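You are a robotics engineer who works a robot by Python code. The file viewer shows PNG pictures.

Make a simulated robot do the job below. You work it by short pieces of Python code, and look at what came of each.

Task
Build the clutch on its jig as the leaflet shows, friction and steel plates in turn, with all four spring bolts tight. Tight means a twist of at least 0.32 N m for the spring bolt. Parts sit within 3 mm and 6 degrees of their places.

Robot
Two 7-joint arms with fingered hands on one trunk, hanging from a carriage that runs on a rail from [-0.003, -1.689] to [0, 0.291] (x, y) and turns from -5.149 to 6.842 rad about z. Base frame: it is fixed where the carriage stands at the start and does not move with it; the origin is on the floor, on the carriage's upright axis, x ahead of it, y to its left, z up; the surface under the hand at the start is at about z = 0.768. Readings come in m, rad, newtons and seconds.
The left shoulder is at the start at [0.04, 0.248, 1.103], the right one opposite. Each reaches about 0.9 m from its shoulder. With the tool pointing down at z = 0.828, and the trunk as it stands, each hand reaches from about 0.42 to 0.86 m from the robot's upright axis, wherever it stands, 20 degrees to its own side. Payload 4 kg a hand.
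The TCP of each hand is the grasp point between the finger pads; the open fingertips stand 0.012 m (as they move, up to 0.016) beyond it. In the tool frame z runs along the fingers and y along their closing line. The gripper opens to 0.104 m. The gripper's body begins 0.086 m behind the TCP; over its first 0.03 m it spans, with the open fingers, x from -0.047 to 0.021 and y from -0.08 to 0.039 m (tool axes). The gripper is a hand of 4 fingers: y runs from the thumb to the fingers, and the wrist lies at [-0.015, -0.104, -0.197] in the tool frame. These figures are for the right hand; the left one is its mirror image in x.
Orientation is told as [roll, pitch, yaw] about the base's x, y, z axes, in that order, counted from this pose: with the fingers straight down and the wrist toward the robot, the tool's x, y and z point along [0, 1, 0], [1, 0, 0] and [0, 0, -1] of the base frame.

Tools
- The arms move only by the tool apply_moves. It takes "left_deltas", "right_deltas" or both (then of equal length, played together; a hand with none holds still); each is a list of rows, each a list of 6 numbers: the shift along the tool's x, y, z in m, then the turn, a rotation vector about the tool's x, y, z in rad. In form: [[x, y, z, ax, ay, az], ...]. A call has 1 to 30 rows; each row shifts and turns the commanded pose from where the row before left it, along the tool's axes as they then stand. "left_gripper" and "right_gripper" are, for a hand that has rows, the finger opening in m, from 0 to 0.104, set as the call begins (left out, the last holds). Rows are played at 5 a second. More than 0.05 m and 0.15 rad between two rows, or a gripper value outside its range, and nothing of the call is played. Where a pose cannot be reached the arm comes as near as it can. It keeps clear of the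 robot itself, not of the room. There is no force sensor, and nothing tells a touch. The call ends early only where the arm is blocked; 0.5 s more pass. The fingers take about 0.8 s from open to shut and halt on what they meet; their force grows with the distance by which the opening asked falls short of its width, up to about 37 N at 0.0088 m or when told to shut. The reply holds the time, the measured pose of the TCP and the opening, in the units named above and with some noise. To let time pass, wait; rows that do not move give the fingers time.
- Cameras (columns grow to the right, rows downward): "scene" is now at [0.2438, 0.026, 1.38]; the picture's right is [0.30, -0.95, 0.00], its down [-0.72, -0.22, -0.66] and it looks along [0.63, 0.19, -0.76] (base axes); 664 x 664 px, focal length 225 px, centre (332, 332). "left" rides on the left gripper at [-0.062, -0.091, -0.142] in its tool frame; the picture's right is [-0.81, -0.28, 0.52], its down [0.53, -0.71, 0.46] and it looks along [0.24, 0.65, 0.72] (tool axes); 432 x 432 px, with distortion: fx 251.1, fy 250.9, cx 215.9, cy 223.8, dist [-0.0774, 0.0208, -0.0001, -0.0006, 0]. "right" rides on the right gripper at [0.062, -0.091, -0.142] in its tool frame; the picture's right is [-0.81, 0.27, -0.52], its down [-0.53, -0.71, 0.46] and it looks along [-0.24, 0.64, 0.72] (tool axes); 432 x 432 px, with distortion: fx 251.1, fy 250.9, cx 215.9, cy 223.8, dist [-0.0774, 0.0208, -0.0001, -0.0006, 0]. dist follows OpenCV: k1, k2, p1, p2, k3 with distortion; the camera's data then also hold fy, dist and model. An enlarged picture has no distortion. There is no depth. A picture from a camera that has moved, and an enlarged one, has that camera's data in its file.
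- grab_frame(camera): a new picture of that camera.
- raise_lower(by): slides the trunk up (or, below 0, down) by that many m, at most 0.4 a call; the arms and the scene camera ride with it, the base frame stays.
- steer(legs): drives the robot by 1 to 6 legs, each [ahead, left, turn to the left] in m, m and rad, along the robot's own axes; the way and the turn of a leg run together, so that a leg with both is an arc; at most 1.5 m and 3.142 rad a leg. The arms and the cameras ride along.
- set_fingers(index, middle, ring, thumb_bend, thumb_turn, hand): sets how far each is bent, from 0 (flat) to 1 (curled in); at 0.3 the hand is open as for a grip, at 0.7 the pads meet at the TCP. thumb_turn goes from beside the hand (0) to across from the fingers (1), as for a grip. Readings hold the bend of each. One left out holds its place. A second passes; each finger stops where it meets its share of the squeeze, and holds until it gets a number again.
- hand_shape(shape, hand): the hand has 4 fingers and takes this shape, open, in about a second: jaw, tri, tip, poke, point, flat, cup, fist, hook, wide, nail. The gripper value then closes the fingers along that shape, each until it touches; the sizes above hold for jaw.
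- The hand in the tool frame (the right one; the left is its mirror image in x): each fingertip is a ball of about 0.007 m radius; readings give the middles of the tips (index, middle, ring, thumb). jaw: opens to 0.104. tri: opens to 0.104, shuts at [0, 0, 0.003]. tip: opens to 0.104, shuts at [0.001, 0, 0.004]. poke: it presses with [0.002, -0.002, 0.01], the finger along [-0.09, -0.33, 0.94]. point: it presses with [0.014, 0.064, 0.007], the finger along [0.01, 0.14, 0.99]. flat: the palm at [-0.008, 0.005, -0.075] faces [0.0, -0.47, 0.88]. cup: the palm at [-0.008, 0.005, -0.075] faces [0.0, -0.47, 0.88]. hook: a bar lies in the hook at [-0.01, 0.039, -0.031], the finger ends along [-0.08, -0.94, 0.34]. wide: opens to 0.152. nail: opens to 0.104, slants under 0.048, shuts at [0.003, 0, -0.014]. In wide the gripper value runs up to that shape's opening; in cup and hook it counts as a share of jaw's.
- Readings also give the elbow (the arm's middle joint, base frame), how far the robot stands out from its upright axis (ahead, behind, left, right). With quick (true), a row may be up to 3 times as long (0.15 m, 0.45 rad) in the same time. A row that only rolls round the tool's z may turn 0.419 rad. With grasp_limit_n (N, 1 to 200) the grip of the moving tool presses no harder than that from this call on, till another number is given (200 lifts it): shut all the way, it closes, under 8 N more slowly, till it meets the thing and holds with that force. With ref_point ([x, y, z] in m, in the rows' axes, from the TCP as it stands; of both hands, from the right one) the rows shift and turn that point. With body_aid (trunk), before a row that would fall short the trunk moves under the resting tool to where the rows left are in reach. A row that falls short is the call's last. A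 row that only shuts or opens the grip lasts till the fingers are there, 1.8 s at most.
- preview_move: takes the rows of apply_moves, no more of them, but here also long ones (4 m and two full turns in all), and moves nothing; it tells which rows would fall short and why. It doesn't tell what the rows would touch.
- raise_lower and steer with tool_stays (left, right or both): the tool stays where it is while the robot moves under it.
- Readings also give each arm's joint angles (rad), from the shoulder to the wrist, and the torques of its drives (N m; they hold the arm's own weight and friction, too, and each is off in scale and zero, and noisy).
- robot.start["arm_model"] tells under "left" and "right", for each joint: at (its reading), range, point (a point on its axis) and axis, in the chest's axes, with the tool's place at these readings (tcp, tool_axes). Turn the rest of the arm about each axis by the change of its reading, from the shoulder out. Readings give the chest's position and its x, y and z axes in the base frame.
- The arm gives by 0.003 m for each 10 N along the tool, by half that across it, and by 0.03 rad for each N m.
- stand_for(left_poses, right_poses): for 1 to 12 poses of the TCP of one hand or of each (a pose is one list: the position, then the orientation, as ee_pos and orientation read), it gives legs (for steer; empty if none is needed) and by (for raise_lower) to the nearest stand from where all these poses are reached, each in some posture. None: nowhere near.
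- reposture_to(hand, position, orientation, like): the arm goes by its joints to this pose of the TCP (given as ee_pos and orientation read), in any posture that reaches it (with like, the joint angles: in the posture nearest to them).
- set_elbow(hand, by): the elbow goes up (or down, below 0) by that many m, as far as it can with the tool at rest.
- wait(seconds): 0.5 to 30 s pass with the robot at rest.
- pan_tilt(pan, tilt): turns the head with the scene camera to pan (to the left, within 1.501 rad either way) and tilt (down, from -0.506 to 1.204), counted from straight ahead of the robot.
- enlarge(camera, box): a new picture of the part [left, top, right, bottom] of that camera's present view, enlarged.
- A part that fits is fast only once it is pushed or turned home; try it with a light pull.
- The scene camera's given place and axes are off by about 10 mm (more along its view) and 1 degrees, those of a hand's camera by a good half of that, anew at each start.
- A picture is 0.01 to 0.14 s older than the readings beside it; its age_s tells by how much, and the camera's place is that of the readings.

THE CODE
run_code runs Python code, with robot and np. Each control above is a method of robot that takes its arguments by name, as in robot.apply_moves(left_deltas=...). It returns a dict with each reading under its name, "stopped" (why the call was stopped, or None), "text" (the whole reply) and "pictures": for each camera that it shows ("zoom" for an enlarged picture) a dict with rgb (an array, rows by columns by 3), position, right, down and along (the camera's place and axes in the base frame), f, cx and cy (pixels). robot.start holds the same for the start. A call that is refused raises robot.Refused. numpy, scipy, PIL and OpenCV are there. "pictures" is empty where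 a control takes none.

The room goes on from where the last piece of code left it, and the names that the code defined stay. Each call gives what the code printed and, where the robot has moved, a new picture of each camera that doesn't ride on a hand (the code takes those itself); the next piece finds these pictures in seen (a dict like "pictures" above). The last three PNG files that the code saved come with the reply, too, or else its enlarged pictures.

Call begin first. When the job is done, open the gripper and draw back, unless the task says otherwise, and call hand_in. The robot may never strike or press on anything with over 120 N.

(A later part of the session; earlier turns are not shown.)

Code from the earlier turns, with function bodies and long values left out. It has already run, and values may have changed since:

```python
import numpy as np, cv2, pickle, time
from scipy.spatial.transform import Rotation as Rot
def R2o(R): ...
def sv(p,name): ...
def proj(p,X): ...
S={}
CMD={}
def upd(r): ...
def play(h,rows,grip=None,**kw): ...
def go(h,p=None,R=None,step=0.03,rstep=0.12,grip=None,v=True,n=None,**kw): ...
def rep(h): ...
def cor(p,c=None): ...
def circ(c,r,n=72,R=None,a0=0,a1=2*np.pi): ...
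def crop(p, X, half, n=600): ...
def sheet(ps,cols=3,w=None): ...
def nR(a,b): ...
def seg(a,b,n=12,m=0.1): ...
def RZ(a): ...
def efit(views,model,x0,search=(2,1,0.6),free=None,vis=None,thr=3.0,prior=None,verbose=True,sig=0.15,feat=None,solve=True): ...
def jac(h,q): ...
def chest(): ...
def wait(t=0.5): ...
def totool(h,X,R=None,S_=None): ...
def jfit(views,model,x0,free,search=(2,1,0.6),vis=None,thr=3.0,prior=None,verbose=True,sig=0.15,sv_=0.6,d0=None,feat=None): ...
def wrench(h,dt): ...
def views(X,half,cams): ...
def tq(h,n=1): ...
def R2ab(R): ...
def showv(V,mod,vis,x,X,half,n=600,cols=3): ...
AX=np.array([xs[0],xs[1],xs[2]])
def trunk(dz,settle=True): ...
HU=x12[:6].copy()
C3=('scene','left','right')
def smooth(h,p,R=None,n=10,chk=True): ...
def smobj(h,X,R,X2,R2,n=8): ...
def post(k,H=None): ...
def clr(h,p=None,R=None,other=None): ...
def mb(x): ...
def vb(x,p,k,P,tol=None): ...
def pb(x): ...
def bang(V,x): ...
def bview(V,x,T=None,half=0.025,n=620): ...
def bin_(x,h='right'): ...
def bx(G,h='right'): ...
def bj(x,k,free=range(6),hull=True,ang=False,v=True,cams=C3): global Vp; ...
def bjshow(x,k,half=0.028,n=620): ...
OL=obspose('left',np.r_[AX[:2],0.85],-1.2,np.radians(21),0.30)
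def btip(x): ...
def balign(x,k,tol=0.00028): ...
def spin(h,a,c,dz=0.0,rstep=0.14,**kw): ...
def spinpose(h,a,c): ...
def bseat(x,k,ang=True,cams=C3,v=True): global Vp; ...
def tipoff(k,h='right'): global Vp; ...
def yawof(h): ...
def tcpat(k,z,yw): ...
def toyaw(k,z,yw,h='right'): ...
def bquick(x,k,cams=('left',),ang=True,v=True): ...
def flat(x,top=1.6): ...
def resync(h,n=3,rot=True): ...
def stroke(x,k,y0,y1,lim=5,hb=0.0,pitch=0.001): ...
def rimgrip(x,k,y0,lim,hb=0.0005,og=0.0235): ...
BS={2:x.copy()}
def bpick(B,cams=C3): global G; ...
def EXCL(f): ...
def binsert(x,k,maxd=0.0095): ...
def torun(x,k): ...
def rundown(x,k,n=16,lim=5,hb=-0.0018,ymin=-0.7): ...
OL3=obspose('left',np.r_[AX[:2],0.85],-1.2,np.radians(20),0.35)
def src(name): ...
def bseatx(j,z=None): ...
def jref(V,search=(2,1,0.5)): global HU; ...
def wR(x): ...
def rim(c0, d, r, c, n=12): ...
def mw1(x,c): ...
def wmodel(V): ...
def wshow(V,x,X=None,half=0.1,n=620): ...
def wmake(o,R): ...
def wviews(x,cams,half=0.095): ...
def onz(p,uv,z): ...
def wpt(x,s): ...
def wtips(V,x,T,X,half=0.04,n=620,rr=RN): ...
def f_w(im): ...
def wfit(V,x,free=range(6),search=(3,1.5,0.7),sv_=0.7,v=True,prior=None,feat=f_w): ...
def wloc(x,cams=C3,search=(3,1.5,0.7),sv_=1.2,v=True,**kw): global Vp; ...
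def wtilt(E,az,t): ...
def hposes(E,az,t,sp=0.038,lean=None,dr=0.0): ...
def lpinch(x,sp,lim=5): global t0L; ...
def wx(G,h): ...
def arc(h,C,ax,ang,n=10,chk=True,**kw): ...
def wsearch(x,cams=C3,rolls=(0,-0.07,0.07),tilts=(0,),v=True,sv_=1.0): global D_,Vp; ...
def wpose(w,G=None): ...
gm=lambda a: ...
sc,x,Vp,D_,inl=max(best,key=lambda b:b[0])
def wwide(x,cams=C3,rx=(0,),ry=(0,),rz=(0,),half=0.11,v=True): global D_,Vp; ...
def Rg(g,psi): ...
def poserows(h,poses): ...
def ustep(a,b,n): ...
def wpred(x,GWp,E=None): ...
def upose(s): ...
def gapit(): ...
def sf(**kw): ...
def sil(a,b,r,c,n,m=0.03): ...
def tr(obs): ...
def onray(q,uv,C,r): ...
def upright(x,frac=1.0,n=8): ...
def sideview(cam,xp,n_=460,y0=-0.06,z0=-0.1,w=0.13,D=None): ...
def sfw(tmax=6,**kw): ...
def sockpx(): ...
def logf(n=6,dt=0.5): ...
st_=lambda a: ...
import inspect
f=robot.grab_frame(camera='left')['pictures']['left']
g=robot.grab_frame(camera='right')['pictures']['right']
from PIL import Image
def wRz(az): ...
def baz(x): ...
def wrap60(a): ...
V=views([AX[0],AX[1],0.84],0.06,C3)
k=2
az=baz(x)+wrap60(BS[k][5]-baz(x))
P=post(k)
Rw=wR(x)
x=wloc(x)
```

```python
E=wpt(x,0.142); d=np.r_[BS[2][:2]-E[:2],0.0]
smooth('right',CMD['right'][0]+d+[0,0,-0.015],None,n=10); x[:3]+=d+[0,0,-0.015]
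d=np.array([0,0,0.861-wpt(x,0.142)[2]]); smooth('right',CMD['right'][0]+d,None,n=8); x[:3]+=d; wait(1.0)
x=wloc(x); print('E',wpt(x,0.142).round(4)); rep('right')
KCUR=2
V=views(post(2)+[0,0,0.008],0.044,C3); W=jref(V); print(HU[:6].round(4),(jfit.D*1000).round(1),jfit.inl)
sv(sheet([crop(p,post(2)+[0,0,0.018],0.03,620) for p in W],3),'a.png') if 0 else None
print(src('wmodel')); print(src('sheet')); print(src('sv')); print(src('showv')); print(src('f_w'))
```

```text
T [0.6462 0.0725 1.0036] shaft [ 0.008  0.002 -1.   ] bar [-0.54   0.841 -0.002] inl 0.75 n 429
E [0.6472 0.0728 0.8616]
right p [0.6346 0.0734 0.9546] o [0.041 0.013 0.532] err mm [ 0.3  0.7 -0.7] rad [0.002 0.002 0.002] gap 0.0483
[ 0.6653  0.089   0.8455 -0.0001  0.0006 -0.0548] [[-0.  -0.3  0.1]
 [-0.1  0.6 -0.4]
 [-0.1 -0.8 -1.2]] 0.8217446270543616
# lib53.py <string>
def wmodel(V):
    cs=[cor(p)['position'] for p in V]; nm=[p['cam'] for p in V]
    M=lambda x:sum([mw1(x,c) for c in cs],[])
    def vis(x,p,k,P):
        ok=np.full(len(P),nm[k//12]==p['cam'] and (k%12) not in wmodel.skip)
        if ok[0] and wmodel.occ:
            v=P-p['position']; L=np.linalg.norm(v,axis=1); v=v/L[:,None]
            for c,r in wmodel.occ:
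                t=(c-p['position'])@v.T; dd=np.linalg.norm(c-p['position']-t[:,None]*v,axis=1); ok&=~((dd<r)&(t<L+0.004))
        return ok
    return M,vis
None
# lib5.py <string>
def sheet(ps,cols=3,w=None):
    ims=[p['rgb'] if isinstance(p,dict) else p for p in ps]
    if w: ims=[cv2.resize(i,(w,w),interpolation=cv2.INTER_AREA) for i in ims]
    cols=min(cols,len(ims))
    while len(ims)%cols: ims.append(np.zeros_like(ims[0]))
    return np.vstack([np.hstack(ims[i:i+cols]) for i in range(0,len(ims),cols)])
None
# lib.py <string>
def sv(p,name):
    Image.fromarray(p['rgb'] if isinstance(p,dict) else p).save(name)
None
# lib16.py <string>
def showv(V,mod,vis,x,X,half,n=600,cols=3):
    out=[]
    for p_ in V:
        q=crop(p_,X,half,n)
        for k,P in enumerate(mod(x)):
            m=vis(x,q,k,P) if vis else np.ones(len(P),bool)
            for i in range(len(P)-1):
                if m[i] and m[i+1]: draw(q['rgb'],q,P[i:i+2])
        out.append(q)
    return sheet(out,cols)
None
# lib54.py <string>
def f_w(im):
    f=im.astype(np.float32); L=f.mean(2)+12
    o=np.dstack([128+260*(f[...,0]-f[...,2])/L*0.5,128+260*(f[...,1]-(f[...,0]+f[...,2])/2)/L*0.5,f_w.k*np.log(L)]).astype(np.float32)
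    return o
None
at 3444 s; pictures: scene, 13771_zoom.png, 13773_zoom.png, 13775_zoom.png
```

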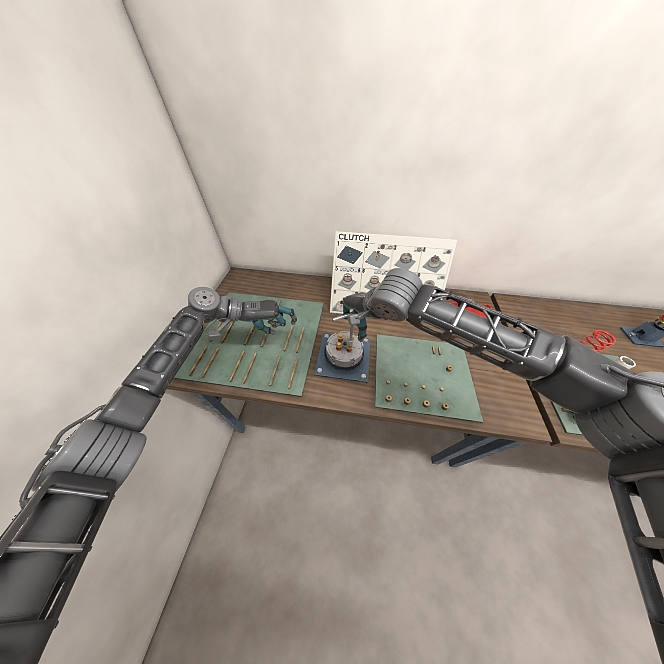

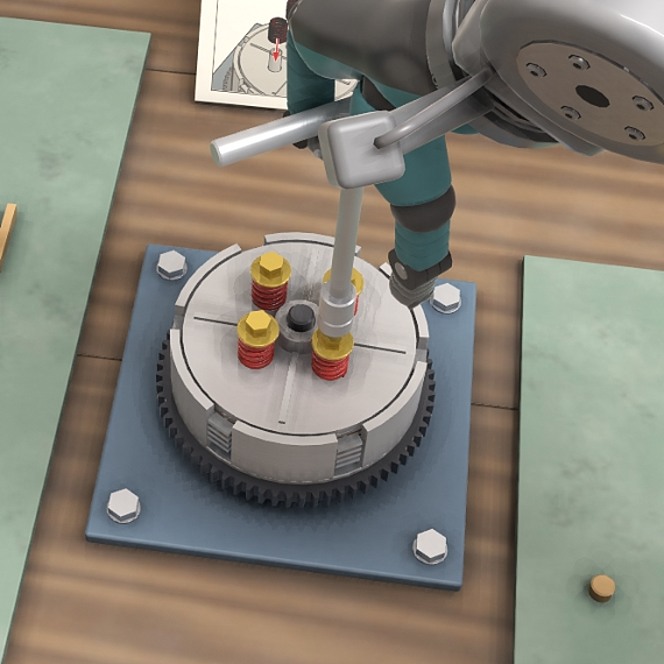

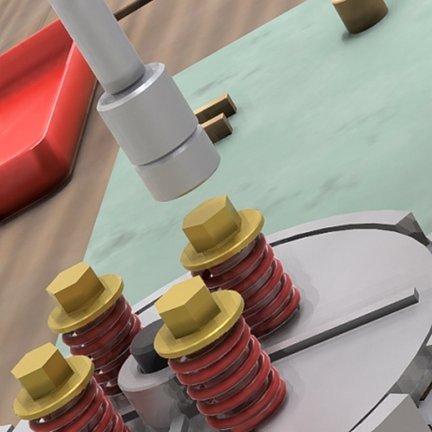

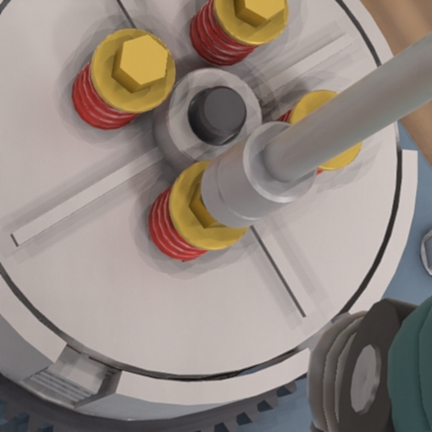

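```python
print(src('mw1')); print(src('bseatx')); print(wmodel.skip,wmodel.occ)
def msock(s):   # s: Ex Ey Ez a b ; up axis
    R=nR(s[3],s[4]); u=R[:,2]; E=np.array(s[:3]); C=[]
    for c in msock.cs:
        v=E+u*0.012-c; n=np.cross(v,u); n/=np.linalg.norm(n)
        for sg in (1,-1):
            C.append(seg(E+u*0.001+sg*n*0.008,E+u*0.022+sg*n*0.008,14,0.02))
            C.append(seg(E+u*0.036+sg*n*0.0045,E+u*0.06+sg*n*0.0045,8,0.02))
        C.append(circ(E+u*0.0002,0.0079,48,R)); C.append(circ(E+u*0.0228,0.0079,48,R))
    return C
def vsock(s,p,k,P):
    ok=np.full(len(P),msock.nm[k//6]==p['cam']); j=k%6
    if not ok[0]: return ok
    R=nR(s[3],s[4]); Q=(P-s[:3])@R; v=(p['position']-P)@R; n=Q[:,:2]/np.linalg.norm(Q[:,:2],axis=1,keepdims=True); c=(n*v[:,:2]).sum(1)/np.linalg.norm(v[:,:2],axis=1)
    if j==4: ok&=c>0.1
    if j==5: ok&=(c<-0.05)&(c>-0.72)
    uv=proj(p,P); ok&=(uv>6).all(1)&(uv[:,0]<p['rgb'].shape[1]-6)&(uv[:,1]<p['rgb'].shape[0]-6)
    return ok
def sock(x,k,v=True,free=(0,1,2),cams=C3):
    global KCUR,Ws,SK
    KCUR=k; V=views(post(k)+[0,0,0.010],0.044,cams); Ws=jref(V); D=jfit.D.copy(); inl=jfit.inl
    msock.cs=[cor(p)['position'] for p in Ws]; msock.nm=[p['cam'] for p in Ws]
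    u=-wR(x)[:,2]; ab=R2ab(np.c_[u,u,u]); s=np.r_[wpt(x,0.142),ab[0],ab[1]]
    s=efit(Ws,msock,s,search=(2,1,0.5),free=list(free),vis=vsock,verbose=False,feat=f_w,thr=1.5); SK=s
    b=bseatx(k,HU)
    if v: print('E',s[:3].round(4),'E-bolt mm',((s[:3]-b[:3])*1000).round(2),'inl %.2f n %d'%(efit.inl,efit.n),'hub %.4f'%HU[5],'jinl %.2f'%inl,'daz %.1f'%np.degrees(wrap60(baz(x)-b[5])))
    return s
def sshow(k,name='s.png',half=0.026):
    b=bseatx(k,HU); n=len(msock(SK))
    M=lambda s:msock(s)+mb(b)[6:8]
    vs=lambda s,p,j,P: vsock(s,p,j,P) if j<n else vb(b,p,6+j-n,P)
    sv(showv(Ws,M,vs,SK,post(k)+[0,0,0.016],half,620),name)
print(src('R2ab'),src('nR'))
s=sock(x,2); sshow(2)
```

```text
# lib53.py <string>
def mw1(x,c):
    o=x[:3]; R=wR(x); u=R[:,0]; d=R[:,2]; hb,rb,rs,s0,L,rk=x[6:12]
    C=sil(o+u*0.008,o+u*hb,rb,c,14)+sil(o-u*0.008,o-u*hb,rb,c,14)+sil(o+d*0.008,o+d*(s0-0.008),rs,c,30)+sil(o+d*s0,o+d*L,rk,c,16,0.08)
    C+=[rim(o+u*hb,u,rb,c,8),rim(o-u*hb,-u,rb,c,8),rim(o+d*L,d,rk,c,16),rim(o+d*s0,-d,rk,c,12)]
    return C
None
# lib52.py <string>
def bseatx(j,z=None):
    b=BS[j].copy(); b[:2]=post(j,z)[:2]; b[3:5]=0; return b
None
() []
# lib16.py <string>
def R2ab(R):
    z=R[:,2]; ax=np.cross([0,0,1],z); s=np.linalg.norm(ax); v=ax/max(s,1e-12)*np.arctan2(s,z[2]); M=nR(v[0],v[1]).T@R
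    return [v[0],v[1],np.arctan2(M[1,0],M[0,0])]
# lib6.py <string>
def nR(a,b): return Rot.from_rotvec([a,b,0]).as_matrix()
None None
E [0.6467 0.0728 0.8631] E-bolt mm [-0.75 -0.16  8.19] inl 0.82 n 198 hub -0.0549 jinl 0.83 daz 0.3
at 3444 s; pictures: s.png
```

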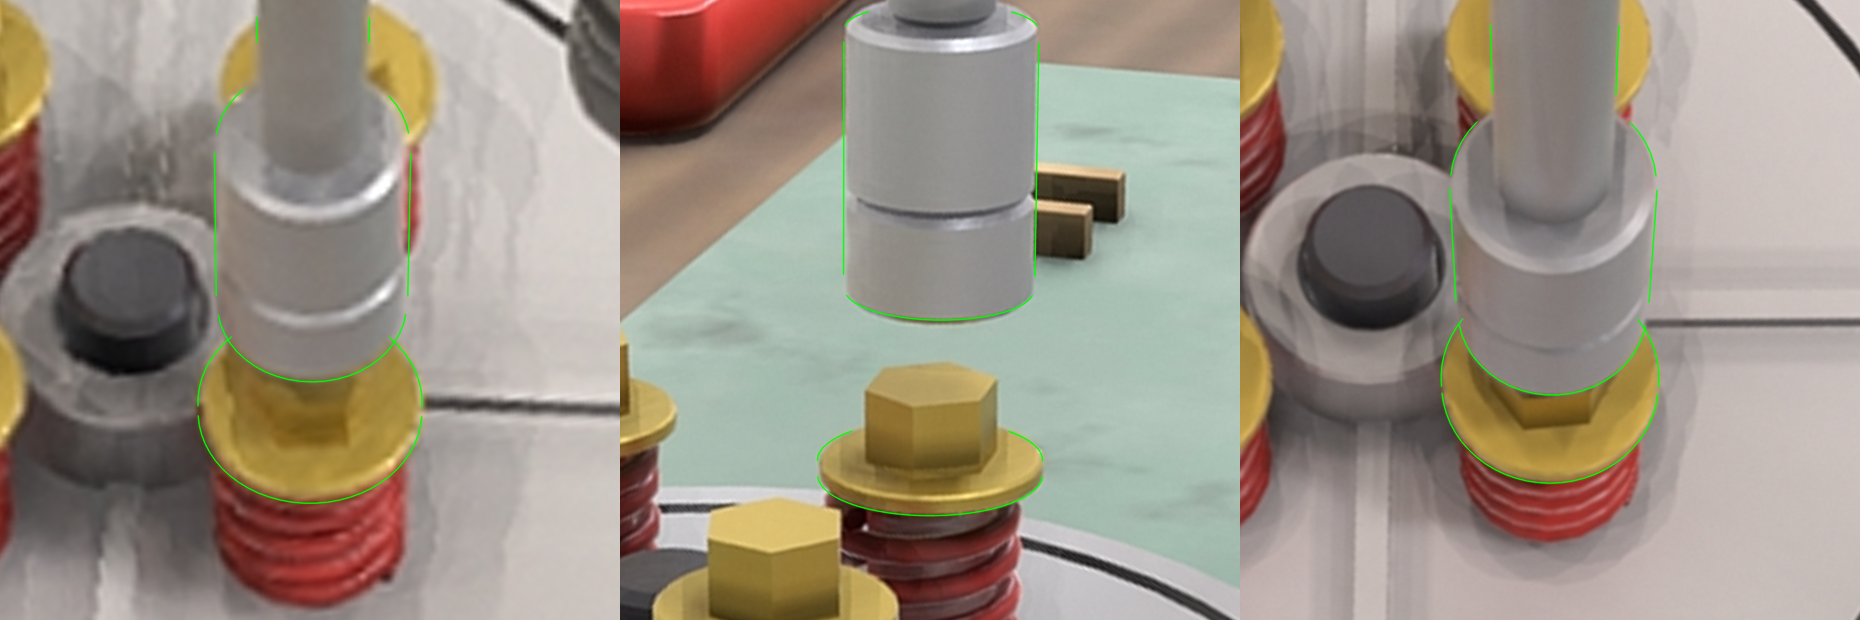

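```python
def wfromS(x,s):
    y=x.copy(); y[:3]+=s[:3]-wpt(x,0.142); return y
def salign(k,hgt=0.0025,tol=0.00025,n=12):
    global x
    B=[]
    for it in range(n+1):
        s=sock(x,k); x=wfromS(x,s); b=bseatx(k,HU); e=s[:3]-b[:3]; B.append(s[:3]-CMD['right'][0])
        if (np.linalg.norm(e[:2])<tol and e[2]<hgt+0.0025) or it==n: break
        c=b[:3]+[0,0,hgt+0.0008*(1 if it%2 else -1)]-np.mean(B[-4:],0)
        go('right',c,None,v=False,n=3); wait(0.8); x[:3]+=c+np.mean(B[-4:],0)-s[:3]
    return e
e=salign(2); x0_=x.copy(); x=wloc(x); x=wfromS(x,SK); sshow(2); rep('right'); print(S['right_bend'])
```

```text
E [0.6467 0.0728 0.8631] E-bolt mm [-0.75 -0.15  8.2 ] inl 0.83 n 197 hub -0.0550 jinl 0.82 daz 0.3
E [0.6471 0.0729 0.8563] E-bolt mm [-0.37 -0.1   1.36] inl 0.77 n 203 hub -0.0545 jinl 0.82 daz 0.3
E [0.6481 0.0732 0.8582] E-bolt mm [0.67 0.24 3.2 ] inl 0.85 n 206 hub -0.0546 jinl 0.82 daz 0.3
E [0.6475 0.0727 0.8567] E-bolt mm [ 0.03 -0.31  1.74] inl 0.78 n 200 hub -0.0555 jinl 0.81 daz 0.3
E [0.6483 0.0723 0.8583] E-bolt mm [ 0.85 -0.67  3.35] inl 0.81 n 198 hub -0.0560 jinl 0.80 daz 0.3
E [0.6468 0.0728 0.856 ] E-bolt mm [-0.65 -0.19  1.01] inl 0.84 n 199 hub -0.0552 jinl 0.78 daz 0.3
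E [0.6464 0.0726 0.8581] E-bolt mm [-1.06 -0.42  3.11] inl 0.76 n 201 hub -0.0552 jinl 0.81 daz 0.3
E [0.6475 0.0729 0.8568] E-bolt mm [ 0.05 -0.04  1.85] inl 0.84 n 203 hub -0.0542 jinl 0.81 daz 0.3
T [0.6481 0.073  0.9964] shaft [ 0.003 -0.001 -1.   ] bar [-0.53   0.848 -0.002] inl 0.81 n 431
right p [0.6349 0.0747 0.9481] o [0.04  0.013 0.533] err mm [-0.2  1.3 -1.1] rad [0.001 0.002 0.003] gap 0.0483
[0.97, 0.35, 0.96, 0.49, 1.0]
at 3456 s; pictures: scene, s.png
```

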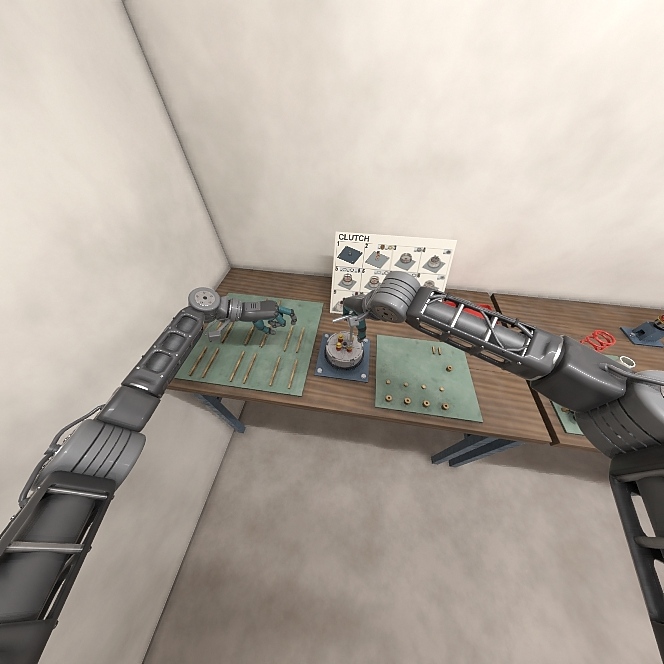

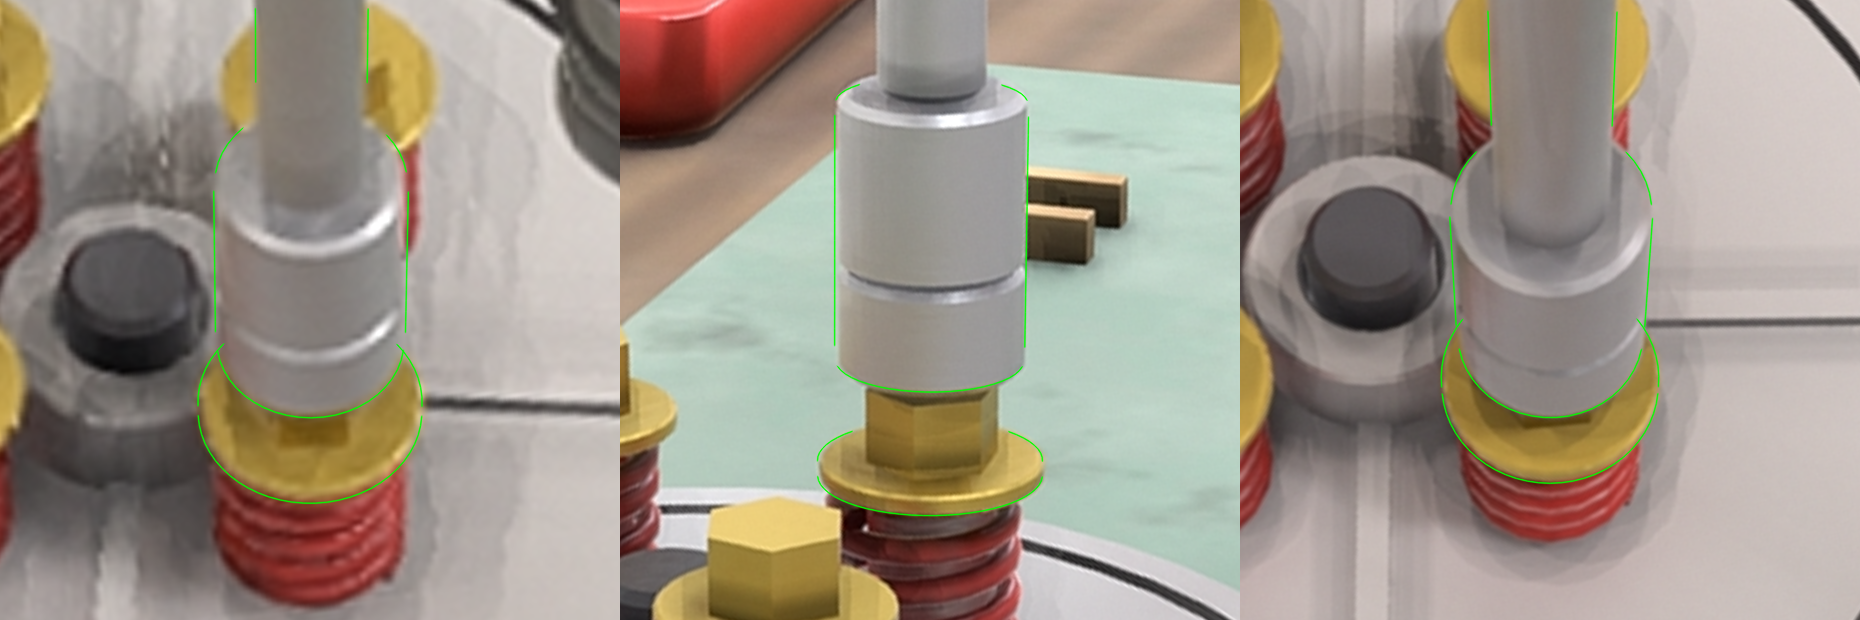

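```python
t0=tq('right',6)
trunk(-0.005); x[2]-=0.005
s=sock(x,2); x=wfromS(x,s); sshow(2); rep('right'); print(S['right_bend'])
print(wrench('right',tq('right',6)-t0).round(2))
```

```text
E [0.6476 0.0729 0.8517] E-bolt mm [ 0.16 -0.03 -3.26] inl 0.89 n 203 hub -0.0538 jinl 0.81 daz -0.4
right p [0.6345 0.0744 0.9431] o [0.04  0.013 0.533] err mm [-0.6  1.  -1.1] rad [0.001 0.002 0.003] gap 0.0483
[0.97, 0.35, 0.96, 0.49, 1.0]
[ 0.18  0.02 -0.01 -0.02  0.01  0.01]
at 3464 s; pictures: scene, s.png
```

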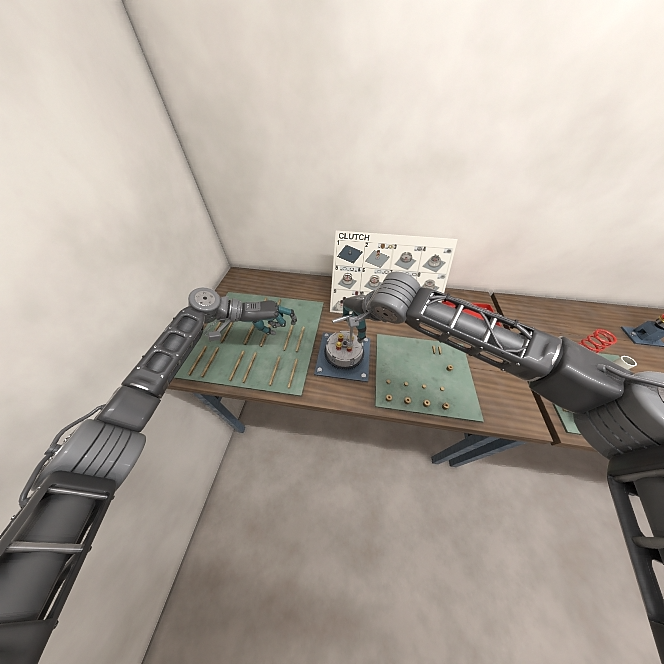

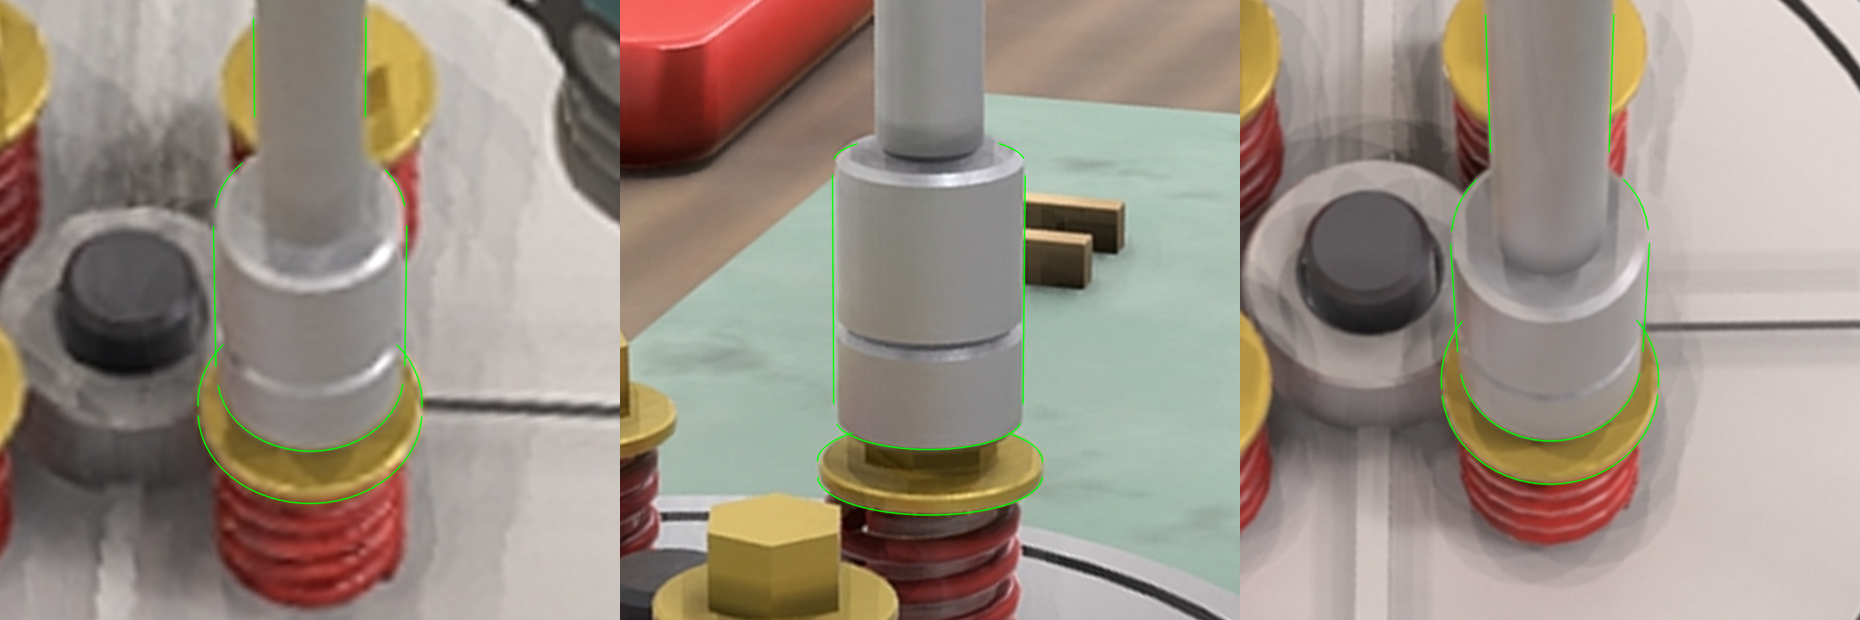

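```python
trunk(-0.006); x[2]-=0.0032
s=sock(x,2); x=wfromS(x,s); x=wloc(x); x=wfromS(x,s); print(wrench('right',tq('right',6)-t0).round(2))
a,B=totool('right',x[:3],wR(x)); print((a*1000).round(1),Rot.from_matrix(B).as_rotvec().round(3))
print(S['right_bend'],np.array(S['right_fingertips'])*1000)
sv(wshow(Vp,x),'w.png'); sshow(2)
```

```text
E [0.6476 0.0729 0.8488] E-bolt mm [ 0.13 -0.03 -6.15] inl 0.91 n 214 hub -0.0551 jinl 0.79 daz -0.4
T [0.6485 0.073  0.9882] shaft [ 0.004 -0.    -1.   ] bar [-0.534  0.846 -0.002] inl 0.80 n 441
[0.45 0.19 1.19 0.04 0.01 0.07]
[ -4.7   8.3 -53.1] [-0.018 -0.043 -0.032]
[0.97, 0.35, 0.96, 0.49, 1.0] [[  3.2  -9.7 -54.5]
 [-10.5  53.4   4. ]
 [-21.6  -9.2 -56.1]
 [ -6.9 -39.1   2.4]]
at 3468 s; pictures: scene, w.png, s.png
```

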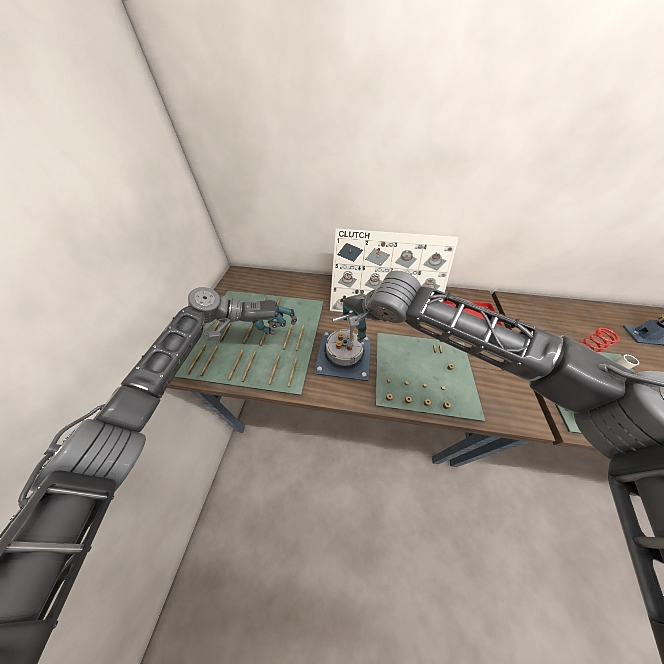

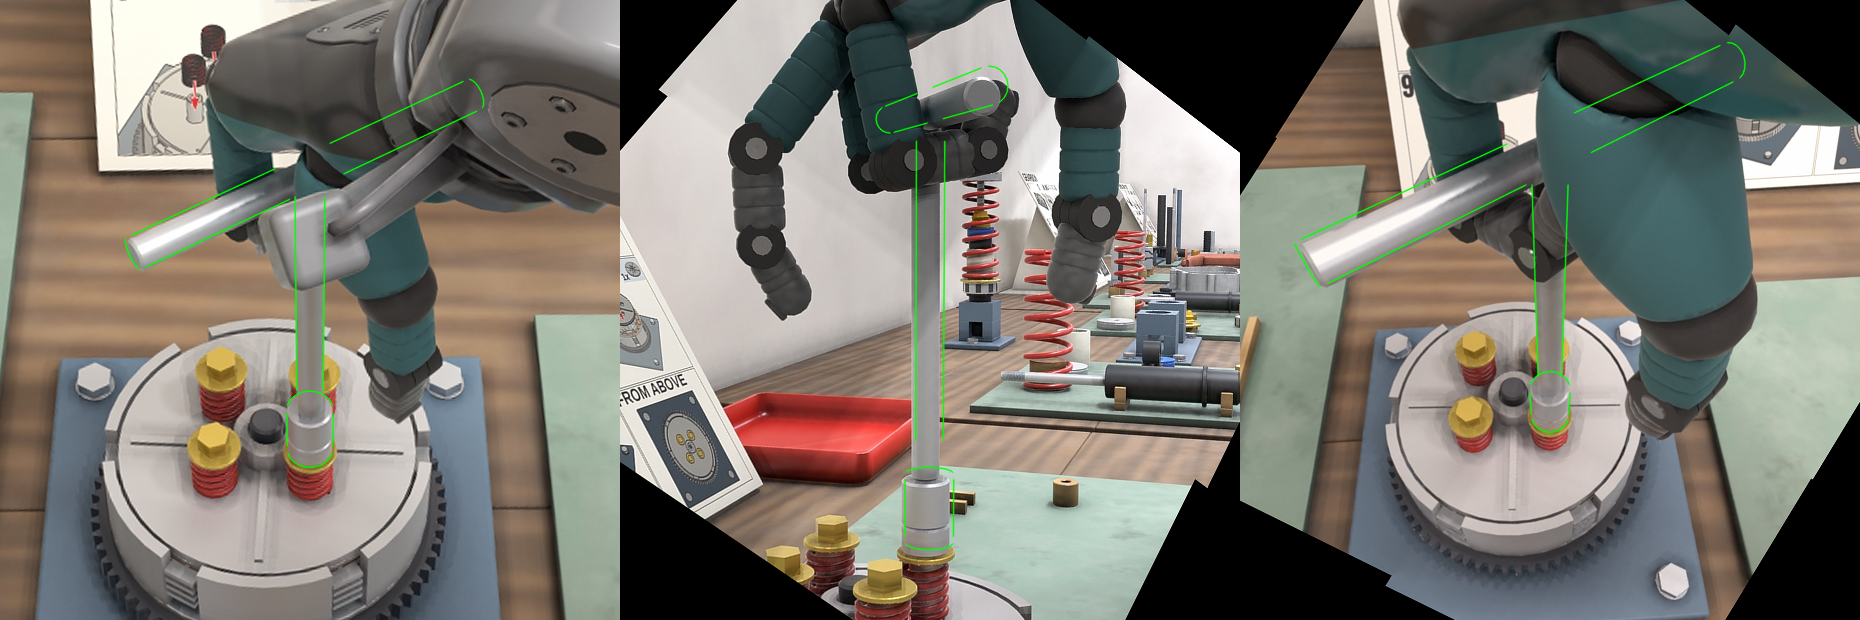

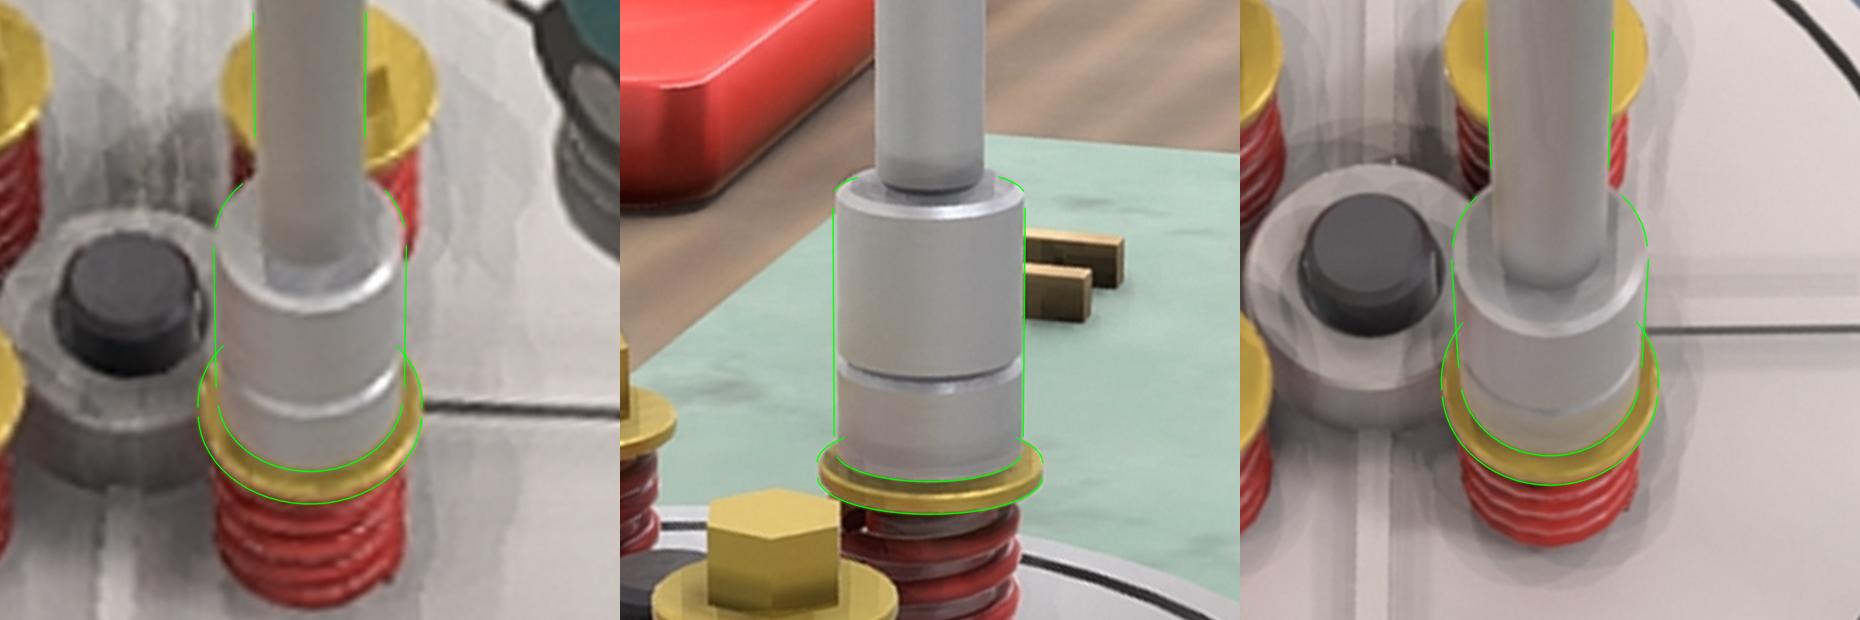

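```python
def glim(N): return upd(robot.apply_moves(right_deltas=[[0]*6],grasp_limit_n=N))
TL=[]
def tstat(t0,n=4,fit=True,k=None):
    global x
    t=tq('right',n); w=wrench('right',t-t0); o=S['right_orientation']
    msg='yaw %.3f (cmd %.3f) F %s M %s bend %s'%(o[2],R2o(CMD['right'][1])[2],w[:3].round(1),w[3:].round(2),S['right_bend'][:4])
    if fit:
        x=wloc(x,v=False,search=(5,3,1.5,0.7)); a,B=totool('right',x[:3],wR(x))
        msg+=' | baz %.1f tilt %s Ez %.4f inl %.2f T %s'%(np.degrees(baz(x)),wR(x)[:2,2].round(3),wpt(x,0.142)[2],wfit.inl,(a*1000).round(1))
    TL.append((S['time_s'],np.array(o),t,np.array(S['right_joint angles']),baz(x))); print(msg); return w
print(S['right_joint angles'])
glim(200); t0=tq('right',6); tstat(t0)
C=post(2)
for i in range(3):
    spin('right',-0.08,C,rstep=0.03); w=tstat(t0)
    if w[5]>0.3 or np.hypot(w[0],w[1])>3: break
sv(wshow(Vp,x),'w.png')
```

```text
[1.518, 0.56, -1.531, 1.555, 1.166, -1.051, 0.705]
yaw 0.532 (cmd 0.530) F [-0.1 -0.1  0.1] M [ 0.01  0.   -0.  ] bend [0.97, 0.35, 0.96, 0.48] | baz 121.9 tilt [0. 0.] Ez 0.8462 inl 0.82 T [ -5.3   9.1 -50.5]
yaw 0.449 (cmd 0.450) F [0.2 0.2 0.2] M [0.02 0.04 0.02] bend [0.97, 0.35, 0.96, 0.48] | baz 121.7 tilt [0.014 0.009] Ez 0.8463 inl 0.78 T [ -5.9   7.7 -50.6]
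yaw 0.376 (cmd 0.370) F [0.1 0.2 0.2] M [0.08 0.04 0.07] bend [0.97, 0.35, 0.96, 0.48] | baz 121.3 tilt [0.026 0.014] Ez 0.8472 inl 0.79 T [ -6.3   6.5 -51.7]
yaw 0.292 (cmd 0.290) F [ 0.3  0.7 -0.3] M [0.08 0.07 0.11] bend [0.97, 0.35, 0.96, 0.48] | baz 119.6 tilt [0.027 0.013] Ez 0.8460 inl 0.75 T [ -5.9   5.6 -51. ]
at 3483 s; pictures: scene, w.png
```

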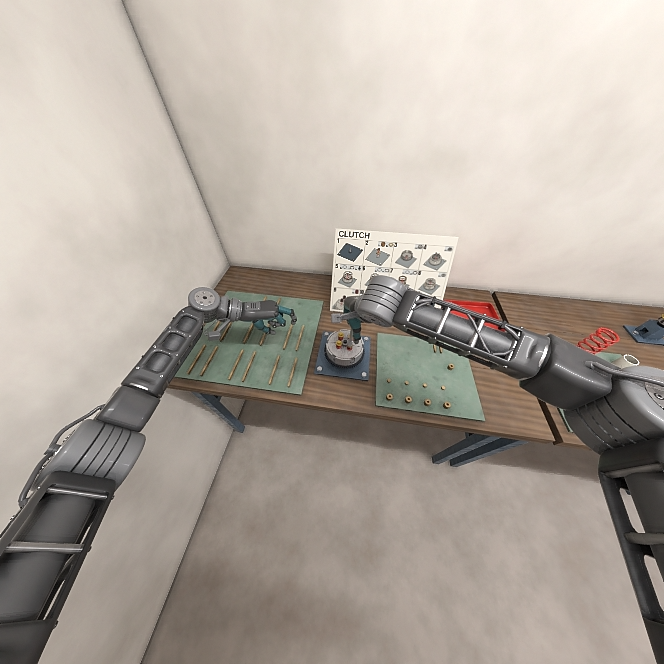

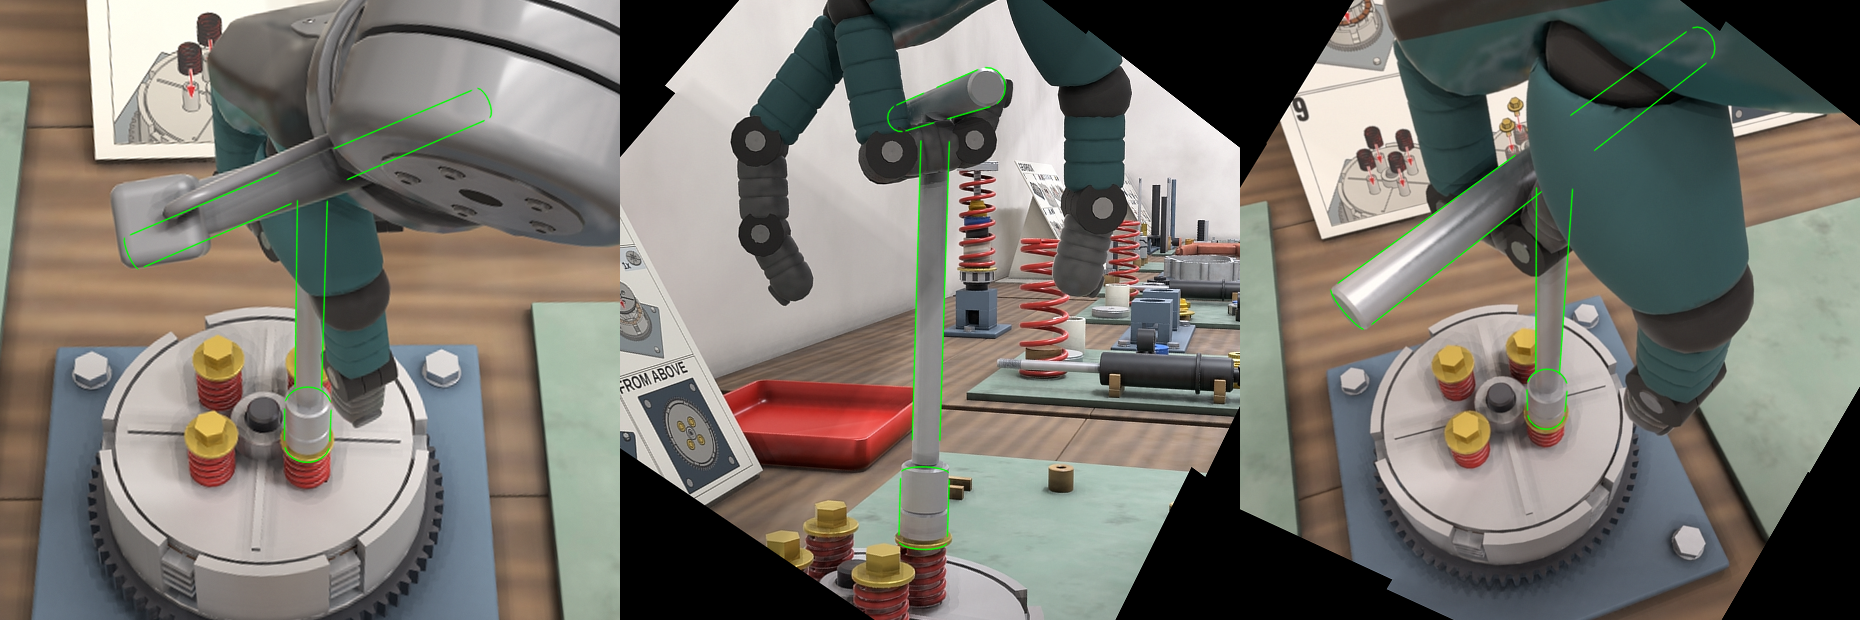

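```python
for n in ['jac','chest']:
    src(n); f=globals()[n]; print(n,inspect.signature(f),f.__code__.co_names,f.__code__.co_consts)
am=robot.start['arm_model']['right']; print(am)
print([k for k in S])
for t in TL: print(t[1].round(3),t[2].round(3),t[3])
```

```text
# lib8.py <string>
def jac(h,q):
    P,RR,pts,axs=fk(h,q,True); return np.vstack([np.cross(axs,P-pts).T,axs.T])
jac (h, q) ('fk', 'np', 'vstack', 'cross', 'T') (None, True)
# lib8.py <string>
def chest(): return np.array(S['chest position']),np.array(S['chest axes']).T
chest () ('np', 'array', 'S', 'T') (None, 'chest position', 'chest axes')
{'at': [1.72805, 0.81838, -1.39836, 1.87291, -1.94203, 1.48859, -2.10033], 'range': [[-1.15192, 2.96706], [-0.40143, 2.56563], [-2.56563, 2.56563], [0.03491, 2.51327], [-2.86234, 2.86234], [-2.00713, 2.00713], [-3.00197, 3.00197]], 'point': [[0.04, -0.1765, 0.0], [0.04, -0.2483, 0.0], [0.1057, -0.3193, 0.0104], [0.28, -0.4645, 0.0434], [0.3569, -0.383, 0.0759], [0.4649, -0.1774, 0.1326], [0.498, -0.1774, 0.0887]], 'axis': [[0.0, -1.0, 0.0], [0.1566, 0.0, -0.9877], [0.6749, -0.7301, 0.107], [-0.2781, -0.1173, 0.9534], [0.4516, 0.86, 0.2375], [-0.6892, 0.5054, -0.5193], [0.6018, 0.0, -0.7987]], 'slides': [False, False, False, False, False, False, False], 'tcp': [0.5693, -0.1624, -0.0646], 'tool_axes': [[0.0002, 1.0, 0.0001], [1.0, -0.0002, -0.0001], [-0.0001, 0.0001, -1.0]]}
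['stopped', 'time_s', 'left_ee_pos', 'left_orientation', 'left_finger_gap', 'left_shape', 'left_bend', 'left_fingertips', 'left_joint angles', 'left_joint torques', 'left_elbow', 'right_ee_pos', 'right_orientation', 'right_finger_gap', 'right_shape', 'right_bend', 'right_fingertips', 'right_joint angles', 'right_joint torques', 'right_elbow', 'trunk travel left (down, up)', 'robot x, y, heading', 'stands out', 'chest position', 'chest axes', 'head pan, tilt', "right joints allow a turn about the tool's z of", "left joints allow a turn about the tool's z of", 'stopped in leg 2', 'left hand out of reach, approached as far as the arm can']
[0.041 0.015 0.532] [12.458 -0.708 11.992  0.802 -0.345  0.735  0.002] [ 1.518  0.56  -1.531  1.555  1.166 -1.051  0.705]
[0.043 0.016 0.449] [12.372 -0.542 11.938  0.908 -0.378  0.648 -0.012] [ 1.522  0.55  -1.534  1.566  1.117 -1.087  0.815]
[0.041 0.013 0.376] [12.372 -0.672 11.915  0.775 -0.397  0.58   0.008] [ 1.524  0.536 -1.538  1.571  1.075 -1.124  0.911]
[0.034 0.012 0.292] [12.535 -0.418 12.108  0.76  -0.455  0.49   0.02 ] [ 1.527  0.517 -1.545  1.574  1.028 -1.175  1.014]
at 3483 s; pictures: none, as the robot has not moved
```

```python
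def wmom(t,q=None,h='right'):
    q=S[h+'_joint angles'] if q is None else q
    J=jac(h,q); A=chest()[1]@J[3:,4:]
    return -np.linalg.solve(A.T,np.asarray(t)[4:]),A
for t in TL:
    M,A=wmom(t[2],t[3]); print(t[1][2].round(3),M.round(3),np.linalg.inv(A.T)[2].round(2),A[2].round(2))
T=[]
for i in range(10): wait(); T.append(S['right_joint torques'])
print(np.std(T,0).round(3),np.mean(T,0).round(3))
```

```text
0.532 [-0.538  0.637 -0.067] [ 0.55  0.35 -1.08] [ 0.01  0.35 -0.81]
0.449 [-0.454  0.618 -0.086] [ 0.49  0.4  -1.04] [ 0.01  0.4  -0.81]
0.376 [-0.404  0.604 -0.073] [ 0.44  0.44 -1.  ] [ 0.01  0.44 -0.81]
0.292 [-0.325  0.62  -0.05 ] [ 0.37  0.48 -0.95] [ 0.    0.48 -0.81]
[0.107 0.167 0.16  0.139 0.021 0.031 0.021] [12.534 -0.74  12.173  0.8   -0.465  0.502  0.046]
at 3488 s; pictures: scene
```

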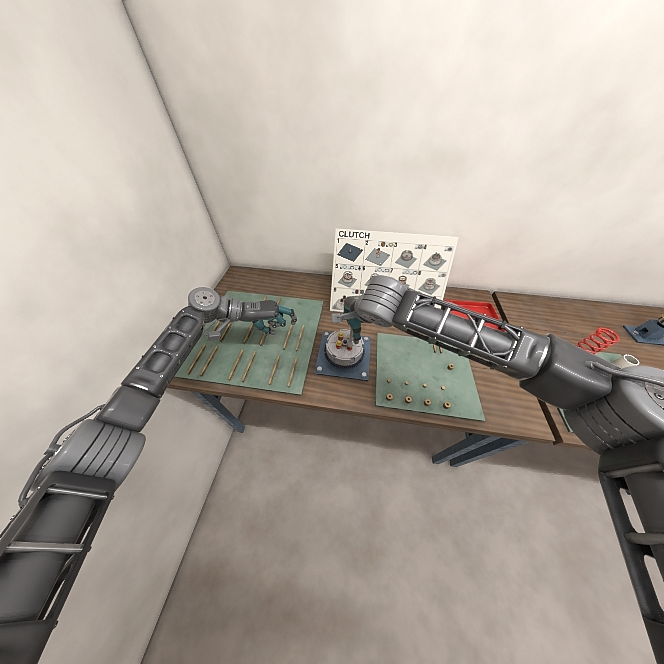

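```python
M0=-0.07
def tstat(n=4,fit=True):
    global x
    t=tq('right',n); M,_=wmom(t); o=S['right_orientation']; w=wrench('right',t-t0)
    msg='yaw %.3f (lag %.3f) Mz %.2f  F %s bend %s'%(o[2],o[2]-R2o(CMD['right'][1])[2],M[2]-M0,w[:3].round(1),S['right_bend'][:4])
    if fit:
        x=wloc(x,v=False,search=(6,3,1.5,0.7)); a,B=totool('right',x[:3],wR(x))
        msg+=' | baz %.1f tilt %s Ez %.4f inl %.2f T %s'%(np.degrees(baz(x)),wR(x)[:2,2].round(3),wpt(x,0.142)[2],wfit.inl,(a*1000).round(1))
    TL.append((S['time_s'],np.array(o),t,np.array(S['right_joint angles']),baz(x))); print(msg); return M[2]-M0
def tstep(k,a,gain=0.8):
    global x
    C=post(k); d=np.r_[wR(x)[:2,2]*0.142*gain,0]; d*=min(1,0.004/max(np.linalg.norm(d),1e-9))
    p0,Ra=CMD['right']; c=np.array([C[0],C[1],p0[2]]); n=max(2,int(np.ceil(abs(a)/0.025))); ps=[]
    for i in range(1,n+1):
        Z=RZ(a*i/n); ps.append((c+Z@(p0-c)+d*i/n,Z@Ra))
    rows=poserows('right',ps); t=robot.preview_move(right_deltas=rows)['text']
    if not t.startswith('every'): raise RuntimeError(t)
    play('right',rows)
for i in range(3):
    tstep(2,-0.05); m=tstat()
    if m>0.35: break
sv(wshow(Vp,x),'w.png')
```

```text
yaw 0.244 (lag 0.004) Mz 0.09  F [ 0.4  0.8 -0.2] bend [0.97, 0.35, 0.96, 0.48] | baz 118.1 tilt [0.004 0.008] Ez 0.8465 inl 0.75 T [ -6.8   6.  -49.6]
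yaw 0.193 (lag 0.003) Mz 0.09  F [ 0.4  0.5 -0.6] bend [0.97, 0.35, 0.96, 0.48] | baz 116.9 tilt [0.001 0.004] Ez 0.8466 inl 0.70 T [ -7.    3.6 -51.5]
yaw 0.148 (lag 0.008) Mz 0.10  F [ 0.6  0.1 -0.7] bend [0.97, 0.35, 0.96, 0.48] | baz 115.3 tilt [ 0.001 -0.   ] Ez 0.8468 inl 0.70 T [ -7.3   4.9 -52.2]
at 3496 s; pictures: scene, w.png
```

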